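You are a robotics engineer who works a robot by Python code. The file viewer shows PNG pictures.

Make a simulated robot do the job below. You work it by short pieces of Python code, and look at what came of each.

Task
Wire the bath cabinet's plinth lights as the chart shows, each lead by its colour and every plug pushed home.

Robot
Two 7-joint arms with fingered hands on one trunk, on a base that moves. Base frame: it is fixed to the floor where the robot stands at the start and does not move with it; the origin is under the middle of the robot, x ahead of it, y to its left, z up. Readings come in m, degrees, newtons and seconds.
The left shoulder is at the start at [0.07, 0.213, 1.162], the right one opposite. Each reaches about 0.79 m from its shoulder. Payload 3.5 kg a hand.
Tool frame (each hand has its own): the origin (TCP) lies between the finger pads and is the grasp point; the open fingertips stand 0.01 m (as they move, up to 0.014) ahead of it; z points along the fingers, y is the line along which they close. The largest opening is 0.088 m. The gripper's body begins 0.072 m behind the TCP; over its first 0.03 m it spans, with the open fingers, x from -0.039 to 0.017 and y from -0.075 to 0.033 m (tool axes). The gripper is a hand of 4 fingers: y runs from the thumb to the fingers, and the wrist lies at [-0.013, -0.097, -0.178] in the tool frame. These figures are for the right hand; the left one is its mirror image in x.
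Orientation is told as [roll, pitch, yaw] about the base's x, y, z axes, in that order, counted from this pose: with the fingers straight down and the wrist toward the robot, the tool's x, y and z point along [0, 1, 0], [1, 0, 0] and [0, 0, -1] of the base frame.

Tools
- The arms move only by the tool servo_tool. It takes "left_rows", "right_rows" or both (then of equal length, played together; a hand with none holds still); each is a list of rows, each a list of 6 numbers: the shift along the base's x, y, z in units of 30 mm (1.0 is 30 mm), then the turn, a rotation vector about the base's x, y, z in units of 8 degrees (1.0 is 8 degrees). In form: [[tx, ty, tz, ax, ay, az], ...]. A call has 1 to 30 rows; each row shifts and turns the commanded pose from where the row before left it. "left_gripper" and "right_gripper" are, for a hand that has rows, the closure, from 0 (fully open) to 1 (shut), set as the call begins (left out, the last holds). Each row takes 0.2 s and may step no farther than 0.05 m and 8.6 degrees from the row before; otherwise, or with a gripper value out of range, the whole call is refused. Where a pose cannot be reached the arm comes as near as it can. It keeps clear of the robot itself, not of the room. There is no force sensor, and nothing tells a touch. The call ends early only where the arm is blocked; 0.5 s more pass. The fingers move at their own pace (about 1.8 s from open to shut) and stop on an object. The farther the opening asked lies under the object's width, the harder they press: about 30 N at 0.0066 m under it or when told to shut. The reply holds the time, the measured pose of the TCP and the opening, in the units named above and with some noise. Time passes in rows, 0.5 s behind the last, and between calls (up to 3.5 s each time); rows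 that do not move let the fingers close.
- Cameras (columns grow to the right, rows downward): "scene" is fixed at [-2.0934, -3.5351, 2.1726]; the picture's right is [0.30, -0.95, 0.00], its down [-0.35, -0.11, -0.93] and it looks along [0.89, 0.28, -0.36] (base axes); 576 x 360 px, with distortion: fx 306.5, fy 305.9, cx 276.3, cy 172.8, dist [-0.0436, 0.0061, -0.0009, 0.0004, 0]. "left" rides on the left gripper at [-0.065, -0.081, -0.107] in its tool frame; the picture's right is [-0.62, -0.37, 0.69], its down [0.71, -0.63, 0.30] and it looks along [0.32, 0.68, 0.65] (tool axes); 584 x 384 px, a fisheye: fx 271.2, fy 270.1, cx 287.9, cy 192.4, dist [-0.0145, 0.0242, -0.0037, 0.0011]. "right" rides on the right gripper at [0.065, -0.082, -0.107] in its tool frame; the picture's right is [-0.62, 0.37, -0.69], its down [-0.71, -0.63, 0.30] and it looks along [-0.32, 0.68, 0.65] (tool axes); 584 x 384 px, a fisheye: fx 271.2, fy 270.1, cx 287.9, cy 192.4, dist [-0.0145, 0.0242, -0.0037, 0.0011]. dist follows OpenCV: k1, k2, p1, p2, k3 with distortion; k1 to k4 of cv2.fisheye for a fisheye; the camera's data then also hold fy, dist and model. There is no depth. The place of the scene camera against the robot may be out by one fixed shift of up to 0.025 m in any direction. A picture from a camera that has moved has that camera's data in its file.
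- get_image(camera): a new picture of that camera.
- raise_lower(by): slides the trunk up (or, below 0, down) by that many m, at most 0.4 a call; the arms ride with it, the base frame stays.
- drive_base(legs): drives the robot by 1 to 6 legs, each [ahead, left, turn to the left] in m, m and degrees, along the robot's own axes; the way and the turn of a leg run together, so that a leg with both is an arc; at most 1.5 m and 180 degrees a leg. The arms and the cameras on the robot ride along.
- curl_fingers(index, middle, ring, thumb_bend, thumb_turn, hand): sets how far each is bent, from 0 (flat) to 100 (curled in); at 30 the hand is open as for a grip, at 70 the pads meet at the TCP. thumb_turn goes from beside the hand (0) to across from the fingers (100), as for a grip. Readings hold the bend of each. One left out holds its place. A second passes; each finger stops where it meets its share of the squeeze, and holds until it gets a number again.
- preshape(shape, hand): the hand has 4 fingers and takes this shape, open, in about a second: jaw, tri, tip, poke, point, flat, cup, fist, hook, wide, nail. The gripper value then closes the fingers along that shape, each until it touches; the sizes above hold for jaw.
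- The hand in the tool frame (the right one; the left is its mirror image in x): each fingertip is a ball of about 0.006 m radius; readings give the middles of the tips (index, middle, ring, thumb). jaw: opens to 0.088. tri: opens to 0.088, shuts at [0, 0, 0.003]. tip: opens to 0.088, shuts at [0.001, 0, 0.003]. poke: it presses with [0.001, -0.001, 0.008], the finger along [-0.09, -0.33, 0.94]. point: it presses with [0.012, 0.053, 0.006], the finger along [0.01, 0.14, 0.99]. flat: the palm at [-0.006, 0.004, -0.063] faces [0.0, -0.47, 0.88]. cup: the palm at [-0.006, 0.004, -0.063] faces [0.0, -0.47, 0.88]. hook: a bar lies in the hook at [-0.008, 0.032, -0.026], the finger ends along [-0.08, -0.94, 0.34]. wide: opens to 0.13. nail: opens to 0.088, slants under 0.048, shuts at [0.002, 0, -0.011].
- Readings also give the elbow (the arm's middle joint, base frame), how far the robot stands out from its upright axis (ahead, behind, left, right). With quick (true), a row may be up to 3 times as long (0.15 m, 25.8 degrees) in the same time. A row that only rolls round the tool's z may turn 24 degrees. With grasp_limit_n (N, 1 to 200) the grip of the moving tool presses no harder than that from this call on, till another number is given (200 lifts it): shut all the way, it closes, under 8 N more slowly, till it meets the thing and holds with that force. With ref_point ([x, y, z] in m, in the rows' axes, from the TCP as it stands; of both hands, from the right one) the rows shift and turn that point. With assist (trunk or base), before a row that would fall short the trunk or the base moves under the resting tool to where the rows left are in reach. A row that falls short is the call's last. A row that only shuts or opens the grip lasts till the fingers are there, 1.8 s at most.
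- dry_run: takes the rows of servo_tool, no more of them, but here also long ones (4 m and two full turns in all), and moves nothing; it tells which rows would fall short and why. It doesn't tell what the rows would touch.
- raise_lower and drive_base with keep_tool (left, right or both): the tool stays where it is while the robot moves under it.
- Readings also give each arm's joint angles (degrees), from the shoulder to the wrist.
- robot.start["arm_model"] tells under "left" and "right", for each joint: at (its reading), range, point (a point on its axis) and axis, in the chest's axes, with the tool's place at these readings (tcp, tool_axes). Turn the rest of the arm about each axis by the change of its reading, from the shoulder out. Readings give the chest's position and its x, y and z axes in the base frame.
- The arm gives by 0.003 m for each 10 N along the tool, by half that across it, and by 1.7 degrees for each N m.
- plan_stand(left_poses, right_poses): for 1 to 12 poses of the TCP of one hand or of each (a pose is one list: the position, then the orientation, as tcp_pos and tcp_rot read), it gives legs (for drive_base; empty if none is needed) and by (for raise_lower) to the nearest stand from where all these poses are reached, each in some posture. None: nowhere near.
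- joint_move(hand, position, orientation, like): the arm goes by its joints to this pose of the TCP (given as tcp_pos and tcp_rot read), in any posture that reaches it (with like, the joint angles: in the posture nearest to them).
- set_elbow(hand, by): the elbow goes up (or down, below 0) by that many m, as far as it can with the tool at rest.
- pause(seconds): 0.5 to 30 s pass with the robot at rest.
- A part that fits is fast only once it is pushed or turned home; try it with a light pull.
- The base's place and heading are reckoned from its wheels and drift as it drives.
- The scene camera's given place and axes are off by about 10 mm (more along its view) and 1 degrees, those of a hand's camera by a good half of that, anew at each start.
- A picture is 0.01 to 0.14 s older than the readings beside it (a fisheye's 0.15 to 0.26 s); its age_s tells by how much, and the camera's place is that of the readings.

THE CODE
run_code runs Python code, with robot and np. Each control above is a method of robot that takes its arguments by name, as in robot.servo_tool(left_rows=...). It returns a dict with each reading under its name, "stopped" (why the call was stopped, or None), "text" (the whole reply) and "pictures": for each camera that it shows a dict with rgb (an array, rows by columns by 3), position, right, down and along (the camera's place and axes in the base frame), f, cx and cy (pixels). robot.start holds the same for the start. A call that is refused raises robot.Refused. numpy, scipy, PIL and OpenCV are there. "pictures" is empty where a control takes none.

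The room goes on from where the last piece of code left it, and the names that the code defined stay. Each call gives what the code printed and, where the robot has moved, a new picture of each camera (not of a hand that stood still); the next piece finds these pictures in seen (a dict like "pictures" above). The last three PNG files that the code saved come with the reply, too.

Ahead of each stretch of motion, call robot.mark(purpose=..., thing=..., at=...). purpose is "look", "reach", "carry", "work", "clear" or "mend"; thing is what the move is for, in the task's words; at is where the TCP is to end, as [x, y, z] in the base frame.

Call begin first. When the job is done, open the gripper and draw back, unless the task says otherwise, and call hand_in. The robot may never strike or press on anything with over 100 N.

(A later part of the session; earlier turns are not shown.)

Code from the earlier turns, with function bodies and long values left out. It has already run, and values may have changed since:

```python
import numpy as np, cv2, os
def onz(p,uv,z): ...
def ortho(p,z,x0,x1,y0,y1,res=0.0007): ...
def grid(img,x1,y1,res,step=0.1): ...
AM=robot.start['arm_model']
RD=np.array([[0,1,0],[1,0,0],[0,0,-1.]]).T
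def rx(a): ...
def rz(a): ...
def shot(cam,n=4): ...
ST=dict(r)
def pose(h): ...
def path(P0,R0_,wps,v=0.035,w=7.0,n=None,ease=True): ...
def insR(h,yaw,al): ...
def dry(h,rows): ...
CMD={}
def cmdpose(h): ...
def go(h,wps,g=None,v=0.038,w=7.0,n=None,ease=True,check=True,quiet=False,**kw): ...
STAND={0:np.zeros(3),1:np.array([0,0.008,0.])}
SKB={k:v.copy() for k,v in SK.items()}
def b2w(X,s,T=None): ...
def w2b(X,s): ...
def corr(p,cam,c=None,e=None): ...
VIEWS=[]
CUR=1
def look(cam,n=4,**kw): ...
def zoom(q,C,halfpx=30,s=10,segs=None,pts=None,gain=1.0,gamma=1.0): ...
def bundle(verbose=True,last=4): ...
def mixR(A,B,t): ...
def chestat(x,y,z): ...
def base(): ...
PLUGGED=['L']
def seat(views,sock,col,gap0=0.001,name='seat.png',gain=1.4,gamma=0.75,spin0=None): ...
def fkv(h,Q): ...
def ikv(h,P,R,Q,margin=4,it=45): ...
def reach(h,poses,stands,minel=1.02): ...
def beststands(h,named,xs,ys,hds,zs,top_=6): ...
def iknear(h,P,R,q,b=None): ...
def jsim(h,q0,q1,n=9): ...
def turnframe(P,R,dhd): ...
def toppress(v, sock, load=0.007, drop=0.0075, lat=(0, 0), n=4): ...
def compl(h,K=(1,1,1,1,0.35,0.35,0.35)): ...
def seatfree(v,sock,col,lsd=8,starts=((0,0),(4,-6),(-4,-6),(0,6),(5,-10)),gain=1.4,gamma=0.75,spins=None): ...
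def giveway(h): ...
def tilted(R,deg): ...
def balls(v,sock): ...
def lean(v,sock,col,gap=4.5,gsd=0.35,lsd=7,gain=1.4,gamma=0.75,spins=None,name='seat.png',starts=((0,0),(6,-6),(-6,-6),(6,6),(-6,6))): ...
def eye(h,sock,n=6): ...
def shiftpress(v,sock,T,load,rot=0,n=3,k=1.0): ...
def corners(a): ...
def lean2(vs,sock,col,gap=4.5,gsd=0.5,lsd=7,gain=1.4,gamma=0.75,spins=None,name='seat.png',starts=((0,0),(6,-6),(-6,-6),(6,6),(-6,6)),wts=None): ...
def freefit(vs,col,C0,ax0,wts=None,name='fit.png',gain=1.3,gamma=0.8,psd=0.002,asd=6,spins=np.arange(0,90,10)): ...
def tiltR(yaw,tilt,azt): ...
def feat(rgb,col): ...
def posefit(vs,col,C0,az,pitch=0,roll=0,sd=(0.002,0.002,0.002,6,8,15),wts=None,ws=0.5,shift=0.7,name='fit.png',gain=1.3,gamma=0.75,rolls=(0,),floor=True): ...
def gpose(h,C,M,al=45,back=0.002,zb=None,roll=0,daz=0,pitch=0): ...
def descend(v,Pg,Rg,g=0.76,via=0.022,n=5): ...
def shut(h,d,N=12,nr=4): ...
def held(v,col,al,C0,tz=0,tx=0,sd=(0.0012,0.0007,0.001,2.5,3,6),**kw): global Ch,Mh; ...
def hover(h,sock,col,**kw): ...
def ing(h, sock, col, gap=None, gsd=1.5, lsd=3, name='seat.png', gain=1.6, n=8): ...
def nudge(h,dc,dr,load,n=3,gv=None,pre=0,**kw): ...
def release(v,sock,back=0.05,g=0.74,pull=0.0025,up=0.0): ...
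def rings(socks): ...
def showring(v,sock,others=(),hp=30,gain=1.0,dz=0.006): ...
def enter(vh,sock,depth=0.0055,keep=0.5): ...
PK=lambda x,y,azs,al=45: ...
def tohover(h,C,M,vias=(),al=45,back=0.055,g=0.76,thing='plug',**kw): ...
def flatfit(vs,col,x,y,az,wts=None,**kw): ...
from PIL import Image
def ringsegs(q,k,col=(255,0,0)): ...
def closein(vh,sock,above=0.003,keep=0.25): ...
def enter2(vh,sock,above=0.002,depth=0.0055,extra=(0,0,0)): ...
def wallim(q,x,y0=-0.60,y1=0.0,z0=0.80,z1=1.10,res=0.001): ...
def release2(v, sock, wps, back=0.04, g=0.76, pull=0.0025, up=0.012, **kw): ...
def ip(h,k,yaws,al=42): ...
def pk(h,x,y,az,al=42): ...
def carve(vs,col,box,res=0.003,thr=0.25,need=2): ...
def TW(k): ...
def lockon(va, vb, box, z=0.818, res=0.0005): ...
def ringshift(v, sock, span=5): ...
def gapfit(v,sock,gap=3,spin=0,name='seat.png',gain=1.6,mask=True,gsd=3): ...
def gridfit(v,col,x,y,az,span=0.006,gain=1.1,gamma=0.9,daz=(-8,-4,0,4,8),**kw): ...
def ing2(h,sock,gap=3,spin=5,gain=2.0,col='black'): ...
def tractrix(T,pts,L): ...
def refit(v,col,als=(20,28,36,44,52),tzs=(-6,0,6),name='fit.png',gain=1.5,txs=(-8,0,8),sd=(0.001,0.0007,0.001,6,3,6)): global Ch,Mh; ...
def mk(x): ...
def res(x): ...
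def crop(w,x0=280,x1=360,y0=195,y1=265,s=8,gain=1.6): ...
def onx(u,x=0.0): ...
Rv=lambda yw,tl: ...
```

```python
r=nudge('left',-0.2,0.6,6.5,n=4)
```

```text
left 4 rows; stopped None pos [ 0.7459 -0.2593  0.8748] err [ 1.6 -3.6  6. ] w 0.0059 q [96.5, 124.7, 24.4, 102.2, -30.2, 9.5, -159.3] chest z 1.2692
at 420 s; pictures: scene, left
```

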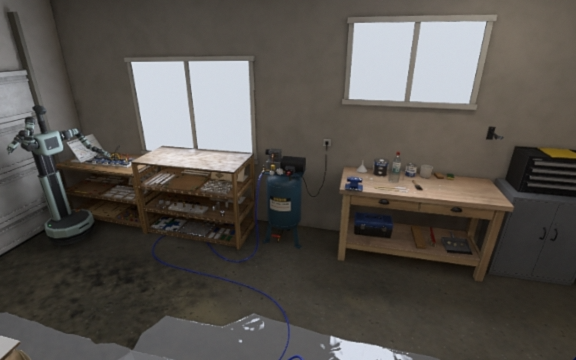

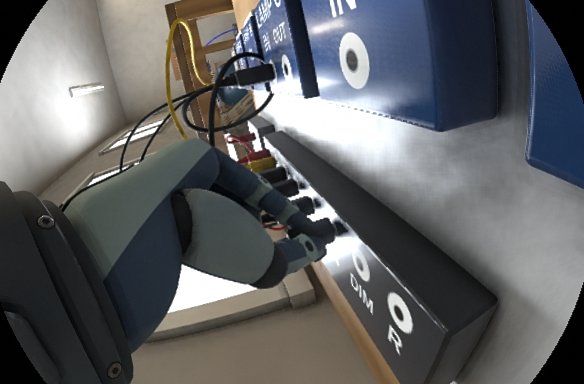

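```python
v=ing('left','4','black',gain=1.0,gap=1.5)
```

```text
left 1 ['R']
uhz: index [ 7.2  1.5 14.8] thumb [-8.9  0.8 13.7] mid [-0.8  1.1 14.3] | tool [-0.7  8.1  2.3] [-0.3 -8.1  3. ] | hand-cmd xyz [ 1.6 -3.9  5.7]
tip - socket (mm) [ -0.5   1.4 -12.5] axis [ 0.004 -0.012 -1.   ]
GAP -0.4 lean across (toward index) 0.7 along ray 3.9 spin 5 | hand offset across/along mm -0.7 -1.4
at 420 s; pictures: seat.png
```

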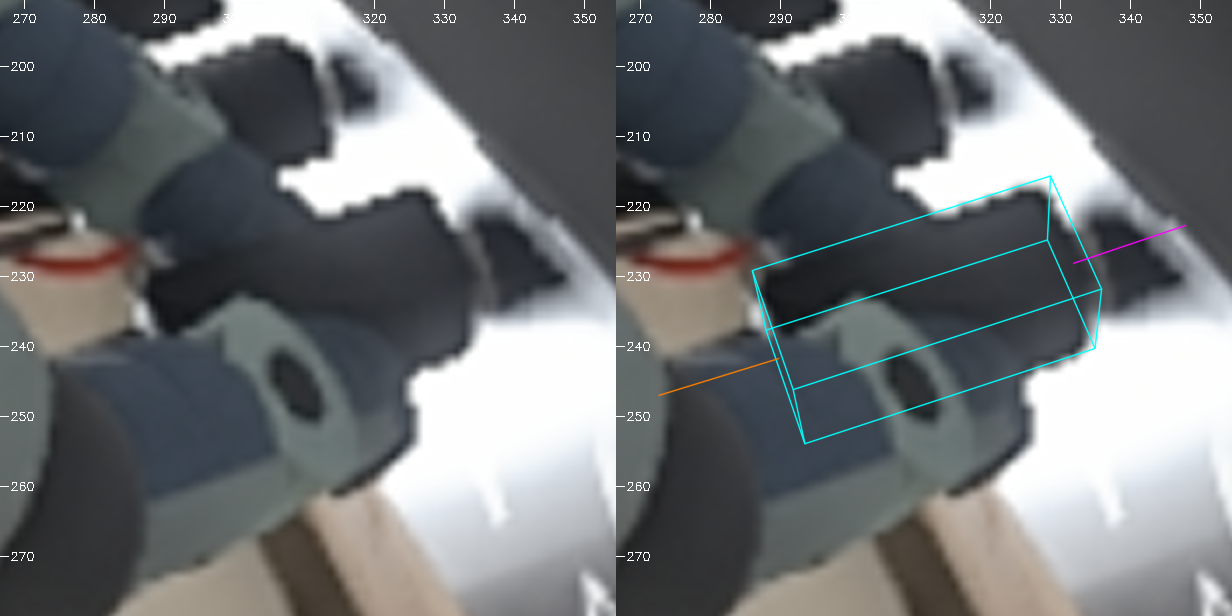

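```python
release(v,'4',back=0.045,g=0.78,up=0.03,pull=0.002)
```

```text
left 2 rows; stopped None pos [ 0.7471 -0.2586  0.8765] err mm [ 1.2  0.9 -0. ] rot err [-0.1  0.1  0.1] w 0.0058 q [94.9, 124.3, 26.1, 103.1, -29.1, 10.2, -158.7] chest z 1.2684
left 6 rows; stopped None pos [ 0.7132 -0.2533  0.9364] err [-0.7 -1.2  1.2] w 0.0188 q [79.5, 130.4, 40.3, 119.3, -27.7, 15.2, -160.5] chest z 1.2685
at 424 s; pictures: scene, left
```

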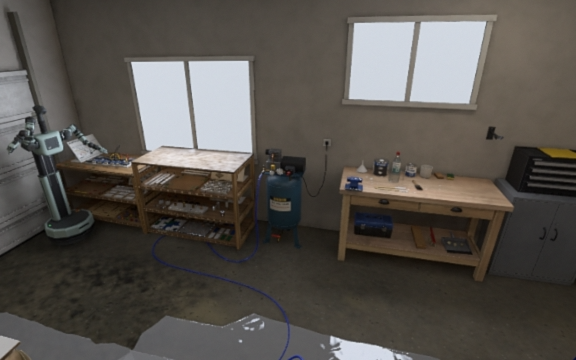

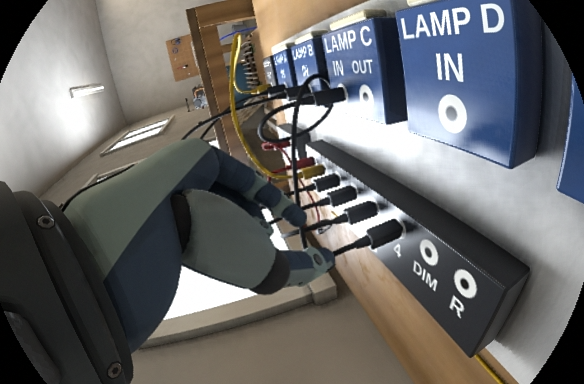

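```python
v=look('left',8,skip=PLUGGED); bundle(last=1); seat([v],'4','black',gain=1.0); seat([v],'3','black',name=None); seat([v],'CIN','black',name=None)
im=Image.fromarray(np.clip(v['rgb'],0,255).astype(np.uint8)); im.resize((im.width*2,im.height*2),Image.LANCZOS).save('left_now.png')
```

```text
left 2 ['R', 'DIM']
('left', [-4.1, 3.7, 0.6], [-0.22, -0.25, 0.21]) ('right', [1.1, -0.1, 3.4], [0.65, -0.56, -0.21]) sd [[0.2, 0.2, 0.3], [0.2, 0.2, 0.2]]
stand 11 [ 1.81 35.25  3.35] z 0.8581
  left 11 2 rms 0.41 max 0.64 [ 1.   0.5 -3.7] [0.03 0.01 0.06]
4 gap mm 1.2 lean 0.3 -1.2 spin 5
3 gap mm 0.6 lean 0.2 -2.2 spin 65
CIN gap mm 0.8 lean -2.0 -1.5 spin 68
at 424 s; pictures: seat.png, left_now.png
```

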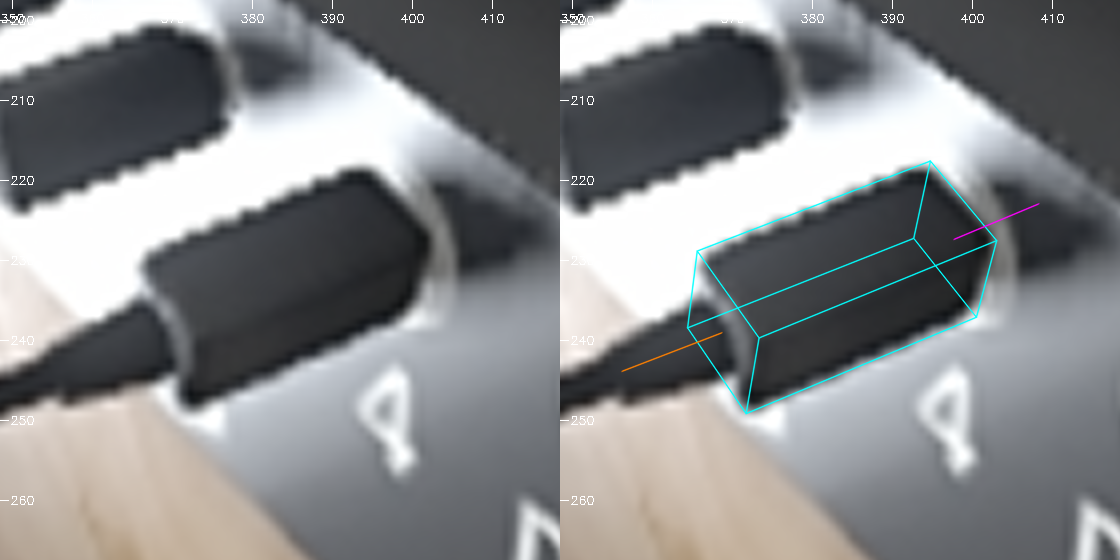

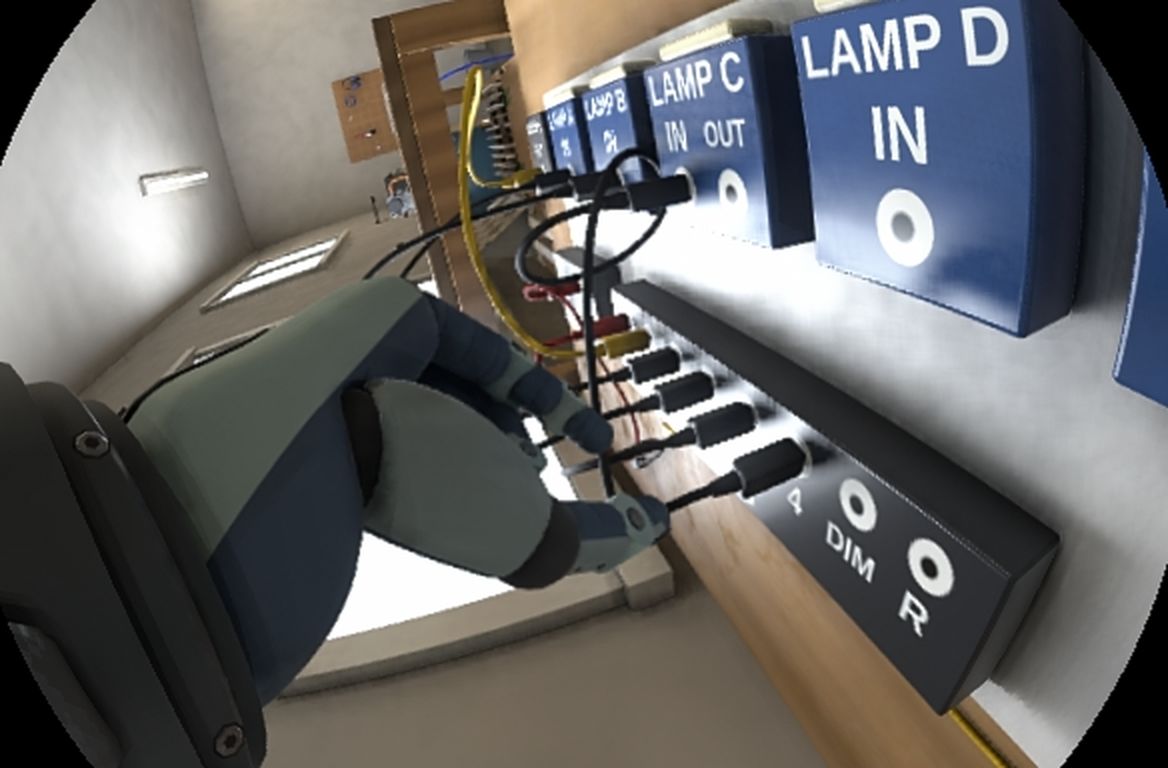

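```python
def ip6(h,k,yaws,al=45): return [(b2w(SKB[k],6)+[0,0,0.018],insR(h,y,al)) for y in yaws]
GL6,OL6,GR6,OR6=[b2w(w2b(np.array([x,y,0.818]),1),6) for x,y in ((0.475,0.175),(0.44,0.27),(0.496,-0.26),(0.475,-0.165))]; print(GL6,OL6,GR6,OR6)
named={'GL':pk('right',*GL6[:2],95,45),'OL':pk('right',*OL6[:2],95,45),'YL':pk('right',0.853,-0.08,90,45),'DIM':ip6('right','DIM',[10]),'R':ip6('right','R',[10]),'E':ip6('right','E',[20])}
beststands('right',named,[0.10,0.13],[-0.20,-0.28,-0.36,-0.44],[45,60,75,90],[1.18,1.27],top_=8)
P0,R0_=cmdpose('left'); Rp=rz(-50)@RD
wps=[(np.array([0.68,-0.245,1.01]),mixR(R0_,Rp,0.25)),(np.array([0.65,-0.30,1.11]),mixR(R0_,Rp,0.6)),(np.array([0.62,-0.45,1.17]),Rp)]
print(dry('left',path(P0,R0_,wps,0.036,7.5)))
```

```text
[0.4951 0.1618 0.818 ] [0.4637 0.2581 0.818 ] [ 0.4997 -0.2736  0.818 ] [ 0.4823 -0.1779  0.818 ]
['GL', 'OL', 'YL', 'DIM', 'R', 'E']
(0.1, -0.44, 90, 1.18) [53, 34, 45, 42, 43, 34] [0, 0, 0, 0, 0, 0]
(0.1, -0.28, 75, 1.27) [50, 51, 32, 43, 45, 31] [0, 0, 0, 0, 0, 0]
(0.13, -0.36, 90, 1.27) [49, 45, 40, 40, 43, 31] [0, 0, 0, 0, 0, 0]
(0.13, -0.44, 90, 1.18) [49, 35, 55, 36, 40, 31] [0, 0, 0, 0, 0, 0]
(0.1, -0.36, 75, 1.18) [50, 44, 51, 37, 38, 29] [0, 0, 0, 0, 0, 0]
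(0.1, -0.28, 90, 1.27) [44, 51, 31, 42, 43, 27] [0, 0, 0, 0, 0, 0]
(0.13, -0.28, 75, 1.27) [44, 49, 44, 37, 39, 27] [0, 0, 0, 0, 0, 0]
(0.1, -0.36, 90, 1.27) [53, 44, 27, 46, 49, 35] [0, 0, 0, 0, 0, 0]
left hand would fall short: row 11, 12 (row 11: joint 2, 3 at its end (1 is at the shoulder); short by 0.035 m and 5.0 degrees; another posture of the arm reaches the last pose; with assist the robot looks for a place from which the rows are in reach)
at 424 s; pictures: scene
```

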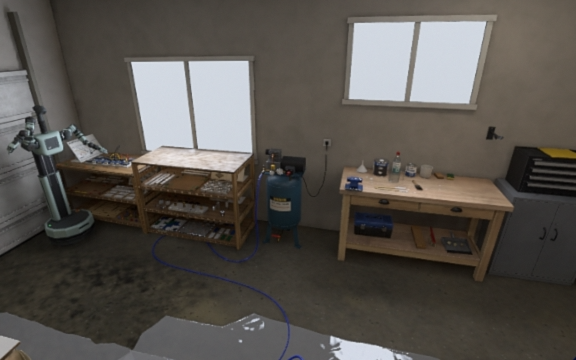

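```python
for Pp,Rp in [((0.66,-0.36,1.16),Rv(-85,10)),((0.66,-0.40,1.16),Rv(-70,0)),((0.62,-0.45,1.16),Rv(-80,-10)),((0.68,-0.30,1.16),Rv(-95,20)),((0.62,-0.45,1.16),Rv(-60,20))]:
    wps=[(np.array([0.68,-0.245,1.01]),mixR(R0_,Rp,0.25)),(np.array([0.66,-0.28,1.10]),mixR(R0_,Rp,0.6)),(np.array(Pp),Rp)]
    print(Pp,dry('left',path(P0,R0_,wps,0.036,7.5))[:150])
```

```text
(0.66, -0.36, 1.16) every row is in reach
(0.66, -0.4, 1.16) every row is in reach
(0.62, -0.45, 1.16) every row is in reach
(0.68, -0.3, 1.16) every row is in reach
(0.62, -0.45, 1.16) left hand would fall short: row 6, 10, 11, 12 (row 6: joint 4 at its end (1 is at the shoulder); short by 0.021 m and 4.0 degrees; another posture of
at 424 s; pictures: scene
```

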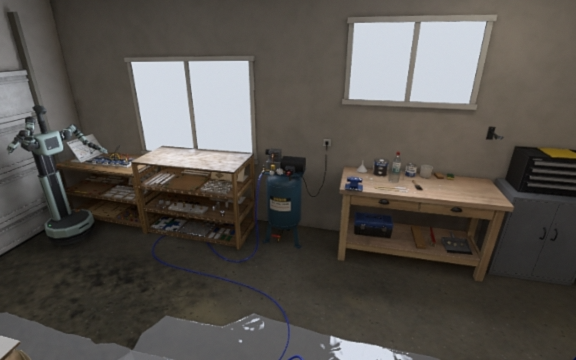

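```python
Pp,Rp=np.array([0.65,-0.38,1.17]),Rv(-72,0)
robot.mark(purpose='clear',thing='plug in HUB 4',at=list(map(float,Pp)))
r=go('left',[(np.array([0.68,-0.245,1.01]),mixR(R0_,Rp,0.25)),(np.array([0.66,-0.275,1.11]),mixR(R0_,Rp,0.6)),(Pp,Rp)],g=0.76,v=0.036,w=7.5); print(ST['left_elbow'],ST['stands out'] if 'stands out' in ST else '')
```

```text
left 11 rows; stopped None pos [ 0.6647 -0.2613  1.0856] err mm [ 14.7 118.7 -84.4] rot err [  0.4 -23.4 -12.7] w 0.0199 q [-38.9, 146.5, 82.5, 136.7, -83.6, 13.4, -92.5] chest z 1.2703
[0.5249, -0.2598, 1.4532] [0.443, 0.265, 0.563, 0.56]
at 428 s; pictures: scene, left
```

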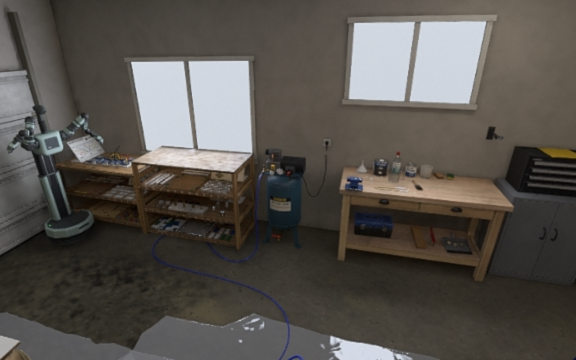

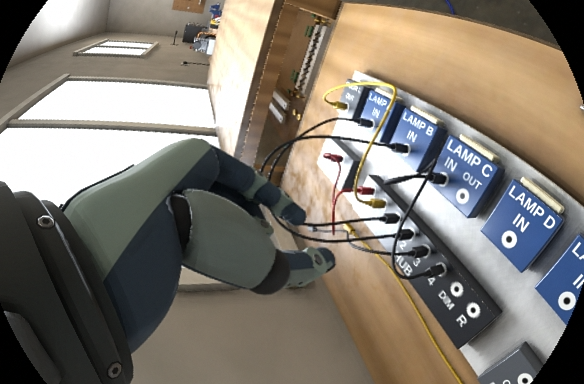

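```python
v=look('left',8,skip=PLUGGED); bundle(last=1); V11p=v
im=Image.fromarray(np.clip(v['rgb'],0,255).astype(np.uint8)); im.resize((im.width*2,im.height*2),Image.LANCZOS).save('left_now.png')
```

```text
left 5 ['E', 'D', 'COUT', 'R', 'DIM']
('left', [-4.1, 3.7, 0.7], [-0.22, -0.25, 0.21]) ('right', [1.1, -0.1, 3.5], [0.65, -0.56, -0.22]) sd [[0.2, 0.2, 0.3], [0.2, 0.2, 0.2]]
stand 11 [ 1.9  35.49  3.35] z 0.8581
  left 11 5 rms 0.07 max 0.13 [-0.3 -1.1 -0.5] [-0.03  0.01 -0.03]
at 428 s; pictures: left_now.png
```

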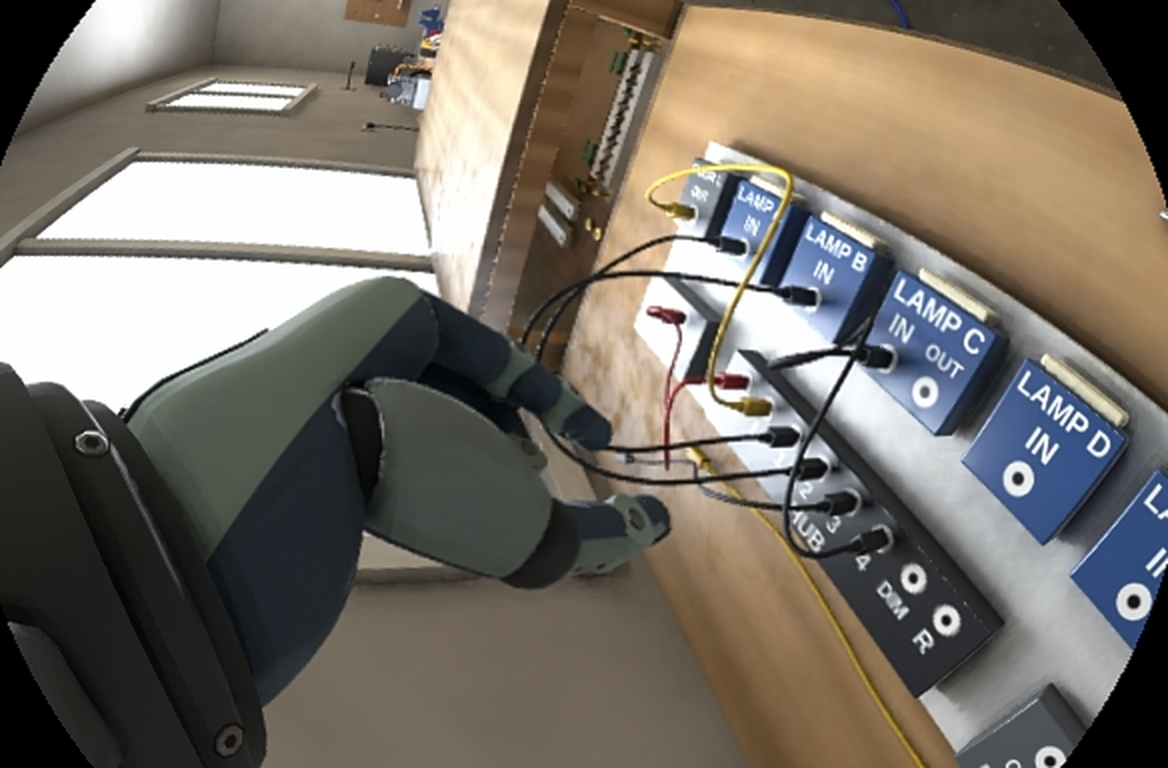

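```python
import inspect
for c in ['scene','left','right']:
    p=shot(c,3); Image.fromarray(cv2.resize(np.clip(p['rgb'],0,255).astype(np.uint8),None,fx=2,fy=2,interpolation=cv2.INTER_CUBIC)).save(c+'_now.png')
print({k:v for k,v in ST.items() if k not in('text','pictures')})
print(CUR,STAND[CUR],STAND[6])
```

```text
{'stopped': None, 'time': 428.1, 'left_tcp_pos': [0.6647, -0.2613, 1.0856], 'left_tcp_rot': [23.0, -4.2, -85.7], 'left_width': 0.0199, 'left_shape': 'tip', 'left_bend': [60.0, 93.0, 95.0, 62.0, 100.0], 'left_fingertips': [[0.0003, 0.0164, 0.0034], [0.0075, -0.0029, -0.0401], [0.0215, -0.0061, -0.0466], [-0.0005, -0.0164, 0.0033]], 'left_joint angles': [-38.9, 146.5, 82.5, 136.7, -83.6, 13.4, -92.5], 'left_elbow': [0.5249, -0.2598, 1.4532], 'right_tcp_pos': [-0.4008, -0.4172, 1.3281], 'right_tcp_rot': [-39.6, 0.0, -148.6], 'right_width': 0.0214, 'right_shape': 'tip', 'right_bend': [60.0, 93.0, 95.0, 60.0, 100.0], 'right_fingertips': [[0.0006, 0.0164, 0.0029], [-0.0069, -0.003, -0.0396], [-0.0208, -0.0067, -0.0475], [0.0007, -0.0172, 0.0021]], 'right_joint angles': [158.4, -6.5, -35.2, 98.8, 41.0, -38.4, -16.9], 'right_elbow': [-0.0697, -0.2644, 1.5375], 'trunk travel left (down, up)': [-0.834, 0.006], 'robot x, y, heading': [0.1231, -0.0576, -89.1], 'stands out': [0.443, 0.265, 0.563, 0.56], 'chest position': [0.1229, -0.0578, 1.2703], 'chest axes': [[0.0177, -0.9998, -0.0003], [0.9998, 0.0177, -0.0008], [0.0008, -0.0003, 1.0]], "right joints allow a turn about the tool's z of": [110.0, -80.0], "left joints allow a turn about the tool's z of": [10.0, -20.0], 'cut short': 'leg 1', 'left hand out of reach, approached as far as the arm can': 'row 6 (row 6: joint 2, 5 at its end (1 is at the shoulder); short by 0.011 m and 2.0 degrees)'}
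11 [0.0019 0.0355 0.0585] [-0.0018 -0.0128 -0.0382]
at 428 s; pictures: scene_now.png, left_now.png, right_now.png
```

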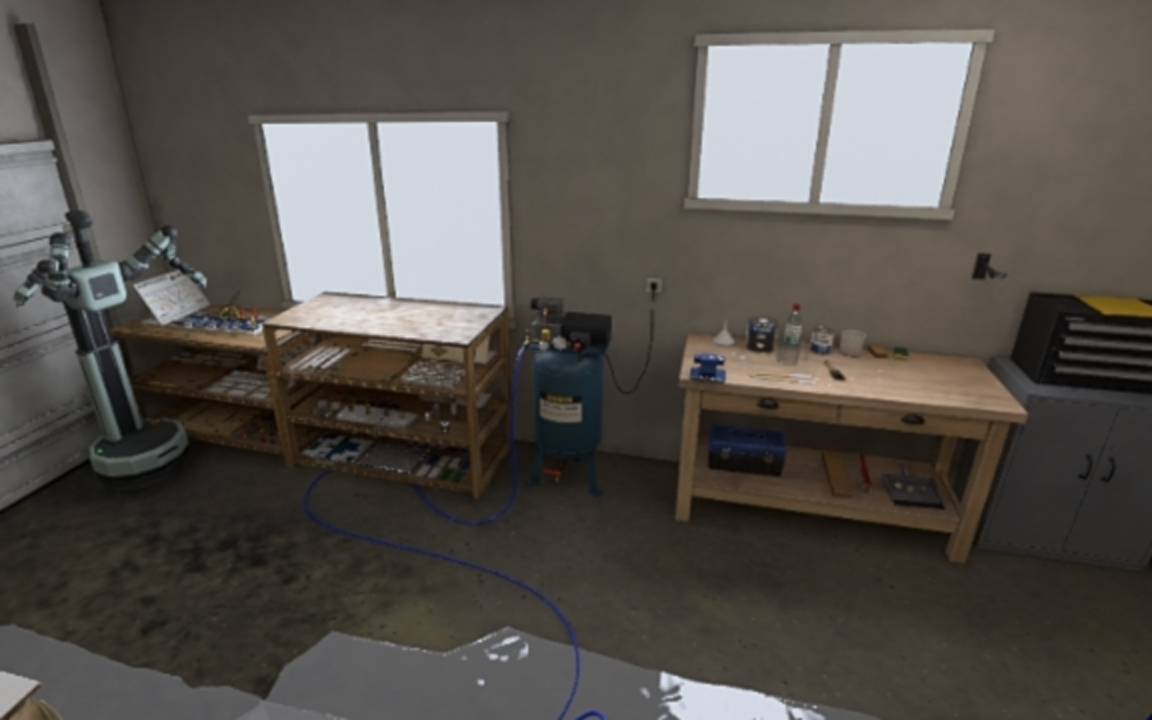

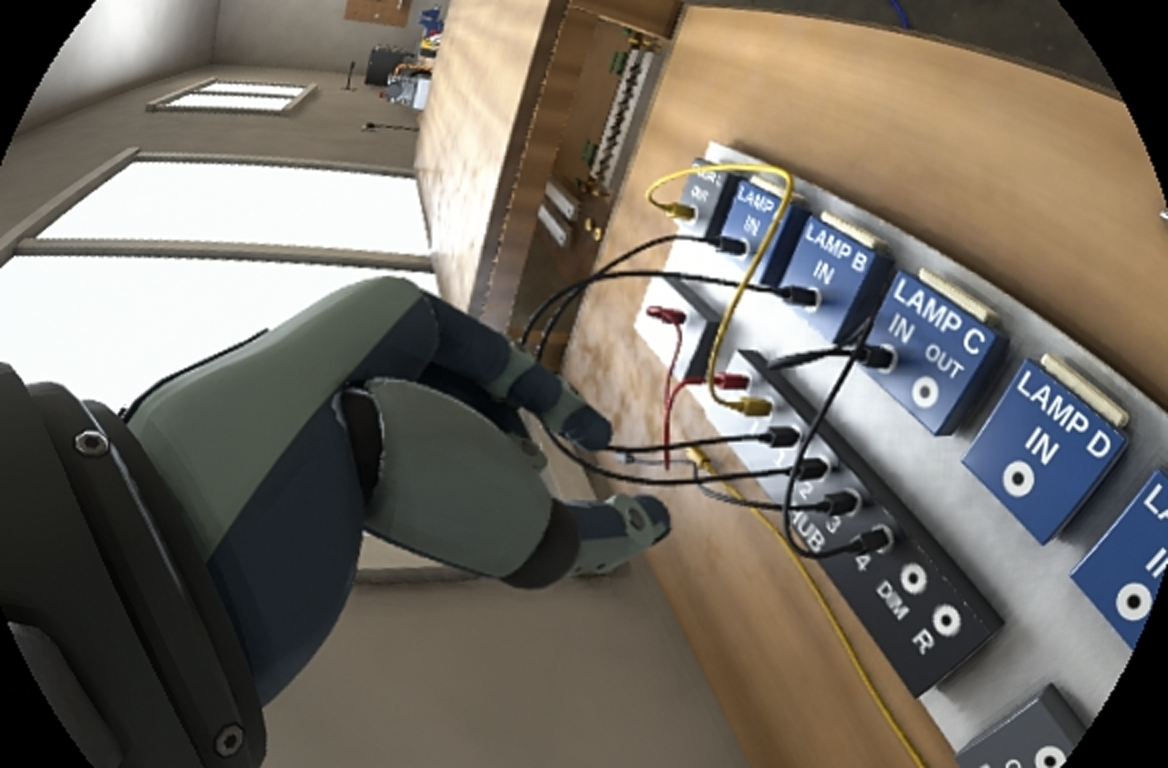

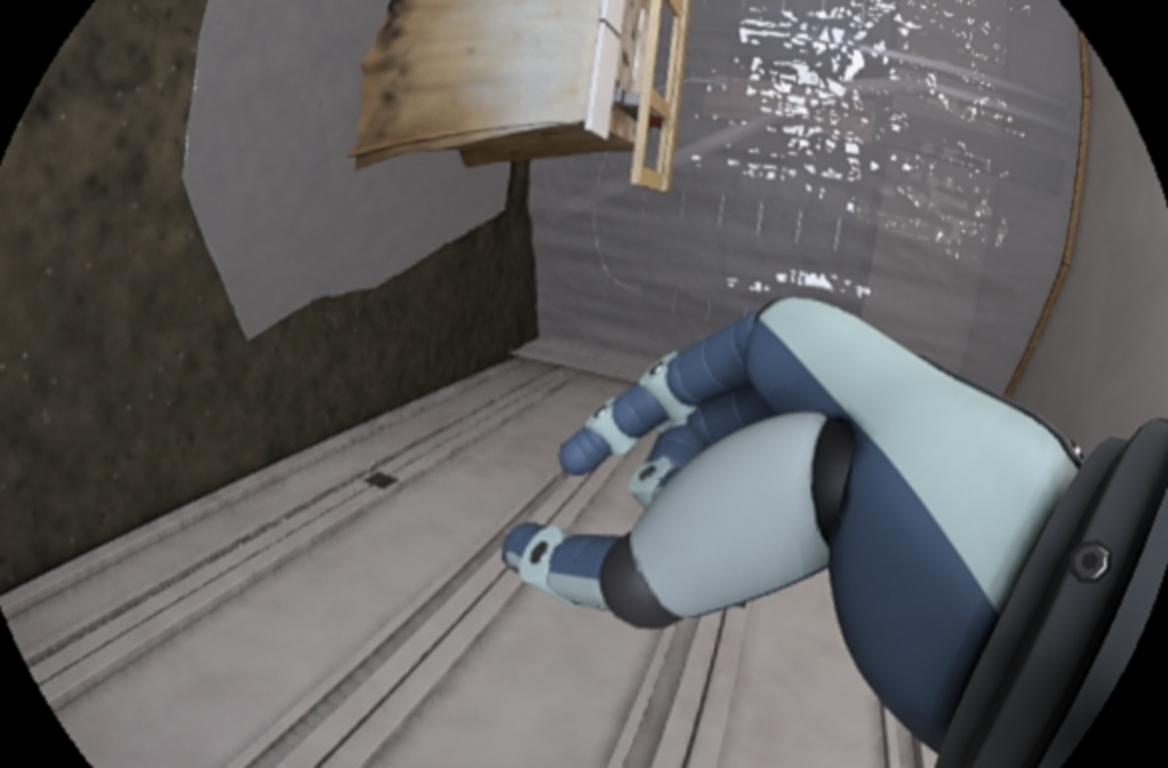

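```python
CMD.pop('left',None)
print(AM['left']['range'],AM['right']['range'])
b=base(); A=rz(b[2])
Ppark=np.array([b[0],b[1],0])+A@[0.35,0.54,1.32]; Rpark=A@rz(60)@rx(40)@RD
print(Ppark)
sc,Q=reach('left',[(Ppark,Rpark)],[(b[0],b[1],b[2],1.27)]); print(sc,Q)
P0,R0_=pose('left')
for tgt in [(P0+[0,0,0.12],R0_),(P0+[0,-0.05,0.15],mixR(R0_,Rpark,0.4)),(P0+[0,-0.1,0.2],mixR(R0_,Rpark,0.7)),(Ppark,Rpark),(P0+[0.05,0,0.12],mixR(R0_,Rpark,0.4))]:
    print(robot.dry_run(left_rows=path(P0,R0_,[tgt]))['text'][:600]); print()
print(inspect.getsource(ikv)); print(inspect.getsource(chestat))
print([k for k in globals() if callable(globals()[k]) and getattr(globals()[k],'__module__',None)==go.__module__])
```

```text
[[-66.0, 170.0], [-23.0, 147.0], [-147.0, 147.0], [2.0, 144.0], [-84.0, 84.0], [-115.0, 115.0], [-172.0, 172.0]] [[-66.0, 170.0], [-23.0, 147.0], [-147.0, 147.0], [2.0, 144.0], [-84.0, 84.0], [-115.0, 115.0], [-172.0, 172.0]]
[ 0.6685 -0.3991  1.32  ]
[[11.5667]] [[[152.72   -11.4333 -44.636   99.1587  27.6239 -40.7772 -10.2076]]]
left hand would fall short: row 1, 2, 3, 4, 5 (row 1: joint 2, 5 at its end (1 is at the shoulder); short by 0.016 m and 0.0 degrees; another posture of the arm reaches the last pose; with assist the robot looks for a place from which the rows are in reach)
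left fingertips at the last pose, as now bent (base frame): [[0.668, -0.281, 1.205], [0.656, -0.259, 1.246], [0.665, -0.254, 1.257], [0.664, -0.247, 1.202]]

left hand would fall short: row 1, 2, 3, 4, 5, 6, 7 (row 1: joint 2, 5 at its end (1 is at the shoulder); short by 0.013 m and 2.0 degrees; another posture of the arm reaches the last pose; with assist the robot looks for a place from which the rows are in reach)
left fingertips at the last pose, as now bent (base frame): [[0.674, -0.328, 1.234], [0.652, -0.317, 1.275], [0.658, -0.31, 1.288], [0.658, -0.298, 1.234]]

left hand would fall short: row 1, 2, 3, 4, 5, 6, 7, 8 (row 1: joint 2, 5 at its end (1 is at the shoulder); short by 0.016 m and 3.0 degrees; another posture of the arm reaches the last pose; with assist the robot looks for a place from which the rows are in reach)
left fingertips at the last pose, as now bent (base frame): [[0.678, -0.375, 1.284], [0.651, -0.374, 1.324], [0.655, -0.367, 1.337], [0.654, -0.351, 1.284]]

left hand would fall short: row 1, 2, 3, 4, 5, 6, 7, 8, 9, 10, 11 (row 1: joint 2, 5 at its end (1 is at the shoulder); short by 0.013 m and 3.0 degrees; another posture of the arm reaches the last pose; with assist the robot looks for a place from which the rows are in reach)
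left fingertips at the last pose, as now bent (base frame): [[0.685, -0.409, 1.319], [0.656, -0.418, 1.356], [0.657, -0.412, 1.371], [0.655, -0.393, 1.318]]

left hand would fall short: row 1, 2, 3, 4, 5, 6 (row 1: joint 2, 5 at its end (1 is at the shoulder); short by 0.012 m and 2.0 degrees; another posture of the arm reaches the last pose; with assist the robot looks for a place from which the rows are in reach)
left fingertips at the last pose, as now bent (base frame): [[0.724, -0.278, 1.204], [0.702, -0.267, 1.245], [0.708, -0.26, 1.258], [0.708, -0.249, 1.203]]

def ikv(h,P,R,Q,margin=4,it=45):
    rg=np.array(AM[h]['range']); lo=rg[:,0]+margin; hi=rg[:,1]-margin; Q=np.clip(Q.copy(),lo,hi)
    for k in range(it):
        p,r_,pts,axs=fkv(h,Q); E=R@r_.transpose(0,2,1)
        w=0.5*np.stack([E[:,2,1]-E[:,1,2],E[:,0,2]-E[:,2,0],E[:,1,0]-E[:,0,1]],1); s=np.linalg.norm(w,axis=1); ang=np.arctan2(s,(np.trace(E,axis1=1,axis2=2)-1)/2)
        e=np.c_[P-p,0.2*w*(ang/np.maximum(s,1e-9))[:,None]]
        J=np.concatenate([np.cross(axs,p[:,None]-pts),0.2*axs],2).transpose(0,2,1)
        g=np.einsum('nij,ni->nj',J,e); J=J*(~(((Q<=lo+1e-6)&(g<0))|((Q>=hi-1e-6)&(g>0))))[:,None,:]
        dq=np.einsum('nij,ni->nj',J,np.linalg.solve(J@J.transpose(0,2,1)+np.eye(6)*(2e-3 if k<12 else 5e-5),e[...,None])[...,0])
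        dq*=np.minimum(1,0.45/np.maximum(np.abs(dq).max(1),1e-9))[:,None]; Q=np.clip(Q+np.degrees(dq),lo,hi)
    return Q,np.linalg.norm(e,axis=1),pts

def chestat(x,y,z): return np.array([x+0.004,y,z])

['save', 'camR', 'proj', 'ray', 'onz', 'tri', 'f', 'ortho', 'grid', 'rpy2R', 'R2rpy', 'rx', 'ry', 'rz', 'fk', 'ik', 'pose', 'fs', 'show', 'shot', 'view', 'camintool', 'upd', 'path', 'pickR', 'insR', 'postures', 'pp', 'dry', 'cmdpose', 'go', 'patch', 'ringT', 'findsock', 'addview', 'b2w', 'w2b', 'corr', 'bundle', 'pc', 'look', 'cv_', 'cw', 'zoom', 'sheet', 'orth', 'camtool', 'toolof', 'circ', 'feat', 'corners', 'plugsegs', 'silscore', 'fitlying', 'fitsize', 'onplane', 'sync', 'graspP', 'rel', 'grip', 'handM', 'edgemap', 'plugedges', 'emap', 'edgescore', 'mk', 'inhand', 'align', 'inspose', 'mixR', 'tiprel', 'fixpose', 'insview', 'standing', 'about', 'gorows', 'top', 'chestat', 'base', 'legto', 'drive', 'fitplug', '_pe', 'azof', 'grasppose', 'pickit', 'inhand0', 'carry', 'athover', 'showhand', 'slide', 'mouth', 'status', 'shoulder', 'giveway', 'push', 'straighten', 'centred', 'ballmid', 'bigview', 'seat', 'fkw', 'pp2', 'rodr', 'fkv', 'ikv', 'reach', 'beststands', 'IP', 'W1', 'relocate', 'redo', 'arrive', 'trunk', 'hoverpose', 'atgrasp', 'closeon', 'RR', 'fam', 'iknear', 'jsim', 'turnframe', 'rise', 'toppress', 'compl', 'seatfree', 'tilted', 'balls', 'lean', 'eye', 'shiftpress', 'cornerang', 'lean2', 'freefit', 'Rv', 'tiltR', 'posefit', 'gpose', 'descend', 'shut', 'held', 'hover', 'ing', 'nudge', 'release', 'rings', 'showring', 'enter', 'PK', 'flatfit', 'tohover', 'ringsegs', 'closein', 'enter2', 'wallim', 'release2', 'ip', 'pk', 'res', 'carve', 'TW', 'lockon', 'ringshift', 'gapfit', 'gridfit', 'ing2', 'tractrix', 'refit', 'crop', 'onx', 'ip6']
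at 428 s; pictures: scene
```

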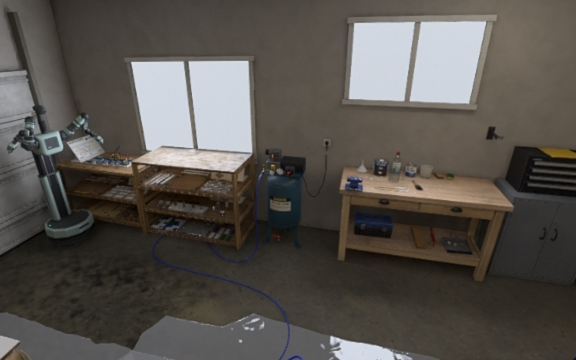

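```python
q0=np.array(ST['left_joint angles'])
jsim('left',q0,np.array([152.72,-11.4,-44.6,99.2,27.6,-40.8,-10.2]),13)
print()
# natural pose with similar arm plane
for like in ([140,33,-97,120,-40,13,-60],[140,20,-60,110,10,-20,-20],[150,0,-50,100,20,-30,-10]):
    q,e=iknear('left',Ppark,Rpark,like); print(np.round(q),e)
print()
for dq in ([0,0,0,-30,10,0,0],[20,-10,0,-30,10,0,0],[-20,-10,0,-30,10,0,0],[0,-20,0,-30,10,0,0]):
    jsim('left',q0,q0+dq,2); print()
```

```text
tcp [ 0.67  -0.259  1.085] rpy [ 23.  -4. -86.] wrist [ 0.6  -0.15  1.25] j5 [ 0.59 -0.11  1.3 ] elbow [ 0.53 -0.26  1.45]
  tcp [ 0.666 -0.182  1.038] rpy [ 10.  -3. -70.] wrist [ 0.61 -0.09  1.21] j5 [ 0.6  -0.04  1.27] elbow [ 0.58 -0.18  1.44]
  tcp [ 0.611 -0.134  0.965] rpy [ -7.   4. -59.] wrist [ 0.6  -0.04  1.15] j5 [ 0.59 -0.    1.21] elbow [ 0.61 -0.12  1.4 ]
  tcp [ 0.519 -0.121  0.899] rpy [-24.  15. -57.] wrist [ 0.56 -0.03  1.08] j5 [0.57 0.   1.14] elbow [ 0.63 -0.09  1.33]
  tcp [ 0.415 -0.127  0.86 ] rpy [-42.  27. -67.] wrist [ 0.52 -0.05  1.01] j5 [ 0.54 -0.02  1.07] elbow [ 0.64 -0.1   1.26]
  tcp [ 0.33  -0.13   0.848] rpy [-59.  35. -85.] wrist [ 0.49 -0.08  0.97] j5 [ 0.53 -0.06  1.03] elbow [ 0.63 -0.14  1.21]
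  tcp [ 0.288 -0.125  0.846] rpy [ -71.   40. -107.] wrist [ 0.47 -0.13  0.94] j5 [ 0.51 -0.13  1.  ] elbow [ 0.61 -0.2   1.18]
  tcp [ 0.301 -0.128  0.839] rpy [ -73.   45. -125.] wrist [ 0.47 -0.2   0.94] j5 [ 0.51 -0.2   0.99] elbow [ 0.58 -0.28  1.19]
  tcp [ 0.365 -0.162  0.837] rpy [ -63.   55. -133.] wrist [ 0.49 -0.27  0.96] j5 [ 0.51 -0.29  1.02] elbow [ 0.54 -0.34  1.24]
  tcp [ 0.461 -0.236  0.865] rpy [ -28.   66. -111.] wrist [ 0.52 -0.36  1.02] j5 [ 0.51 -0.37  1.09] elbow [ 0.49 -0.37  1.31]
  tcp [ 0.562 -0.331  0.955] rpy [ 25.  57. -64.] wrist [ 0.54 -0.44  1.13] j5 [ 0.51 -0.43  1.19] elbow [ 0.43 -0.38  1.39]
  tcp [ 0.638 -0.401  1.116] rpy [ 43.  31. -43.] wrist [ 0.55 -0.48  1.28] j5 [ 0.5  -0.46  1.33] elbow [ 0.37 -0.34  1.47]
  tcp [ 0.668 -0.399  1.32 ] rpy [ 40.   0. -29.] wrist [ 0.53 -0.44  1.46] j5 [ 0.46 -0.42  1.47] elbow [ 0.31 -0.27  1.52]

[142. -20. -65. 100.  -1. -43.   3.] 4.27478240764837e-14
[149. -15. -52. 100.  17. -42.  -5.] 1.66155881572838e-14
[152. -13. -47.  99.  24. -41.  -8.] 3.777584565671583e-14

  tcp [ 0.67  -0.259  1.085] rpy [ 23.  -4. -86.] wrist [ 0.6  -0.15  1.25] j5 [ 0.59 -0.11  1.3 ] elbow [ 0.53 -0.26  1.45]
  tcp [ 0.815 -0.273  1.147] rpy [  46.   10. -101.] wrist [ 0.71 -0.18  1.3 ] j5 [ 0.69 -0.14  1.35] elbow [ 0.53 -0.26  1.45]

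  tcp [ 0.67  -0.259  1.085] rpy [ 23.  -4. -86.] wrist [ 0.6  -0.15  1.25] j5 [ 0.59 -0.11  1.3 ] elbow [ 0.53 -0.26  1.45]
  tcp [ 0.809 -0.279  1.132] rpy [ 41. -11. -97.] wrist [ 0.72 -0.14  1.25] j5 [ 0.7  -0.09  1.3 ] elbow [ 0.57 -0.18  1.46]

  tcp [ 0.67  -0.259  1.085] rpy [ 23.  -4. -86.] wrist [ 0.6  -0.15  1.25] j5 [ 0.59 -0.11  1.3 ] elbow [ 0.53 -0.26  1.45]
  tcp [ 0.806 -0.152  1.058] rpy [ 35.  28. -97.] wrist [ 0.72 -0.13  1.24] j5 [ 0.7  -0.11  1.31] elbow [ 0.57 -0.28  1.37]

  tcp [ 0.67  -0.259  1.085] rpy [ 23.  -4. -86.] wrist [ 0.6  -0.15  1.25] j5 [ 0.59 -0.11  1.3 ] elbow [ 0.53 -0.26  1.45]
  tcp [ 0.786 -0.173  1.022] rpy [ 30.   8. -91.] wrist [ 0.71 -0.1   1.19] j5 [ 0.7  -0.06  1.26] elbow [ 0.6  -0.21  1.39]
at 428 s; pictures: none, as the robot has not moved
```

```python
for v in [v for v in VIEWS if v['cam']=='left' and 'st' in v][-40::3]:
    s=v['st']; print(s['time'],s['left_tcp_pos'],s['left_tcp_rot'],s['left_joint angles'],s['robot x, y, heading'])
p=shot('scene',2)
for uv in [(1,255),(20,244),(44,231)]: print(onz(p,uv,0))
from scipy.optimize import minimize
b=[*base(),1.27]; A=rz(-b[2]); c_=chestat(b[0],b[1],b[3]); rg=np.array(AM['left']['range'])
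def w_(q):
    p_,r_,pts,_=fkv('left',q[None]); return p_[0]@A+c_,A.T@r_[0],pts[0]@A+c_
for zt,rmax in ((1.2,0.68),(1.24,0.68),(1.2,0.75)):
    def cost(q):
        P,R,pts=w_(q); return ((q-q0)**2).sum()/1000+1e4*max(0,zt-P[2])**2+1e4*max(0,np.linalg.norm(P[:2]-b[:2])-rmax)**2
    s=minimize(cost,q0,bounds=[(a+8,c-8) for a,c in rg]); print(np.round(s.x)); jsim('left',q0,s.x,4)
```

```text
332.7 [0.9436, -0.6639, 0.8214] [-44.5, -0.2, 25.7] [124.9, 66.6, -6.1, 64.6, 21.2, 19.0, 47.6] [0.1433, -0.2698, -88.7]
344.1 [0.6819, -0.4143, 0.8983] [44.8, 0.4, -42.2] [85.8, 13.5, -19.0, 127.4, 48.9, 42.3, 54.6] [0.1433, -0.2698, -88.7]
348.5 [0.6791, -0.4168, 0.8749] [43.0, -1.6, -42.6] [79.8, 13.1, -16.3, 123.1, 52.6, 42.5, 60.9] [0.1433, -0.2698, -88.7]
353.7 [0.6801, -0.4146, 0.8829] [42.7, -1.0, -42.2] [82.1, 13.8, -17.8, 125.0, 50.5, 43.8, 58.8] [0.1433, -0.2698, -88.7]
356.3 [0.6779, -0.416, 0.8744] [43.2, -1.3, -42.3] [80.3, 13.2, -16.4, 123.1, 51.8, 42.1, 59.8] [0.1433, -0.2698, -88.7]
365.4 [0.6627, -0.762, 0.8691] [-44.2, 0.0, -81.0] [91.0, 68.5, 27.5, 49.9, -38.3, -45.9, -15.6] [0.1433, -0.2698, -88.7]
377.5 [0.3205, -0.5419, 0.9978] [-10.4, 0.4, -79.0] [132.3, 20.5, 14.7, 124.0, 15.9, 28.2, 2.8] [0.1231, -0.0577, -89.1]
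385.5 [0.6672, -0.3423, 0.8942] [60.4, 0.0, -75.6] [97.9, 69.4, 7.0, 116.3, -16.8, 89.3, -103.5] [0.1231, -0.0577, -89.1]
389.5 [0.6651, -0.3403, 0.872] [59.5, 1.1, -75.6] [87.5, 69.9, 16.7, 112.3, -17.1, 87.4, -104.4] [0.1231, -0.0577, -89.1]
398.5 [0.5938, -0.5515, 0.8718] [-43.8, -0.1, 17.9] [13.6, 39.1, 140.4, 85.3, -63.2, 72.7, -82.6] [0.1231, -0.0577, -89.1]
405.2 [0.5763, -0.561, 0.8525] [-43.6, 0.2, 11.2] [11.6, 42.3, 139.2, 86.7, -46.0, 69.2, -66.9] [0.1231, -0.0577, -89.1]
414.4 [0.7478, -0.2606, 0.9057] [42.0, -6.6, -100.2] [94.5, 132.6, 38.7, 106.0, -15.1, 4.3, -155.8] [0.1231, -0.0577, -89.1]
419.2 [0.745, -0.2598, 0.8795] [47.1, -3.0, -100.8] [98.5, 127.3, 26.6, 102.7, -25.8, 9.1, -161.3] [0.1231, -0.0577, -89.1]
428.1 [0.6647, -0.2613, 1.0856] [23.0, -4.2, -85.7] [-38.9, 146.5, 82.5, 136.7, -83.6, 13.4, -92.5] [0.1231, -0.0576, -89.1]
[-0.3205  0.4291  0.    ]
[-0.0858  0.4454  0.    ]
[0.2338 0.4475 0.    ]
[-47. 139.  54. 123. -76.  27. -95.]
  tcp [ 0.67  -0.259  1.085] rpy [ 23.  -4. -86.] wrist [ 0.6  -0.15  1.25] j5 [ 0.59 -0.11  1.3 ] elbow [ 0.53 -0.26  1.45]
  tcp [ 0.728 -0.177  1.1  ] rpy [ 34.   6. -79.] wrist [ 0.62 -0.11  1.26] j5 [ 0.6  -0.08  1.32] elbow [ 0.54 -0.26  1.44]
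  tcp [ 0.773 -0.094  1.139] rpy [ 47.  15. -71.] wrist [ 0.64 -0.08  1.29] j5 [ 0.61 -0.06  1.35] elbow [ 0.55 -0.26  1.43]
  tcp [ 0.802 -0.019  1.2  ] rpy [ 62.  23. -62.] wrist [ 0.64 -0.05  1.32] j5 [ 0.61 -0.04  1.39] elbow [ 0.56 -0.26  1.42]
[-51. 139.  48. 124. -76.  28. -95.]
  tcp [ 0.67  -0.259  1.085] rpy [ 23.  -4. -86.] wrist [ 0.6  -0.15  1.25] j5 [ 0.59 -0.11  1.3 ] elbow [ 0.53 -0.26  1.45]
  tcp [ 0.732 -0.163  1.105] rpy [ 36.   7. -77.] wrist [ 0.62 -0.11  1.27] j5 [ 0.6  -0.08  1.33] elbow [ 0.54 -0.26  1.44]
  tcp [ 0.776 -0.069  1.158] rpy [ 52.  18. -67.] wrist [ 0.63 -0.07  1.3 ] j5 [ 0.6  -0.06  1.37] elbow [ 0.55 -0.26  1.43]
  tcp [0.8  0.01 1.24] rpy [ 70.  27. -55.] wrist [ 0.64 -0.04  1.35] j5 [ 0.6  -0.05  1.41] elbow [ 0.55 -0.27  1.42]
[-46. 139.  55. 121. -76.  27. -95.]
  tcp [ 0.67  -0.259  1.085] rpy [ 23.  -4. -86.] wrist [ 0.6  -0.15  1.25] j5 [ 0.59 -0.11  1.3 ] elbow [ 0.53 -0.26  1.45]
  tcp [ 0.731 -0.181  1.102] rpy [ 35.   5. -79.] wrist [ 0.63 -0.12  1.26] j5 [ 0.61 -0.08  1.32] elbow [ 0.54 -0.26  1.44]
  tcp [ 0.78  -0.102  1.14 ] rpy [ 48.  14. -72.] wrist [ 0.64 -0.08  1.29] j5 [ 0.62 -0.06  1.35] elbow [ 0.55 -0.26  1.43]
  tcp [ 0.813 -0.03   1.2  ] rpy [ 62.  22. -64.] wrist [ 0.65 -0.05  1.32] j5 [ 0.62 -0.04  1.39] elbow [ 0.56 -0.26  1.43]
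at 428 s; pictures: none, as the robot has not moved
```

```python
p=corr(shot('right',2),'right')
for uv in [(2,298),(100,247),(180,213),(255,178)]: print(onz(p,uv,0))
Image.fromarray(grid(ortho(p,0.0,-3.5,0.0,-1.0,1.5,0.004),0.0,1.5,0.004,0.5)).save('o.png')
p=shot('scene',4); Image.fromarray(zoom(p,(55,170),80,6)).save('s.png')
```

```text
[-0.4107  0.373   0.    ]
[-1.0722  0.2846  0.    ]
[-1.8291  0.2245  0.    ]
[-3.1076  0.064   0.    ]
at 428 s; pictures: o.png, s.png
```

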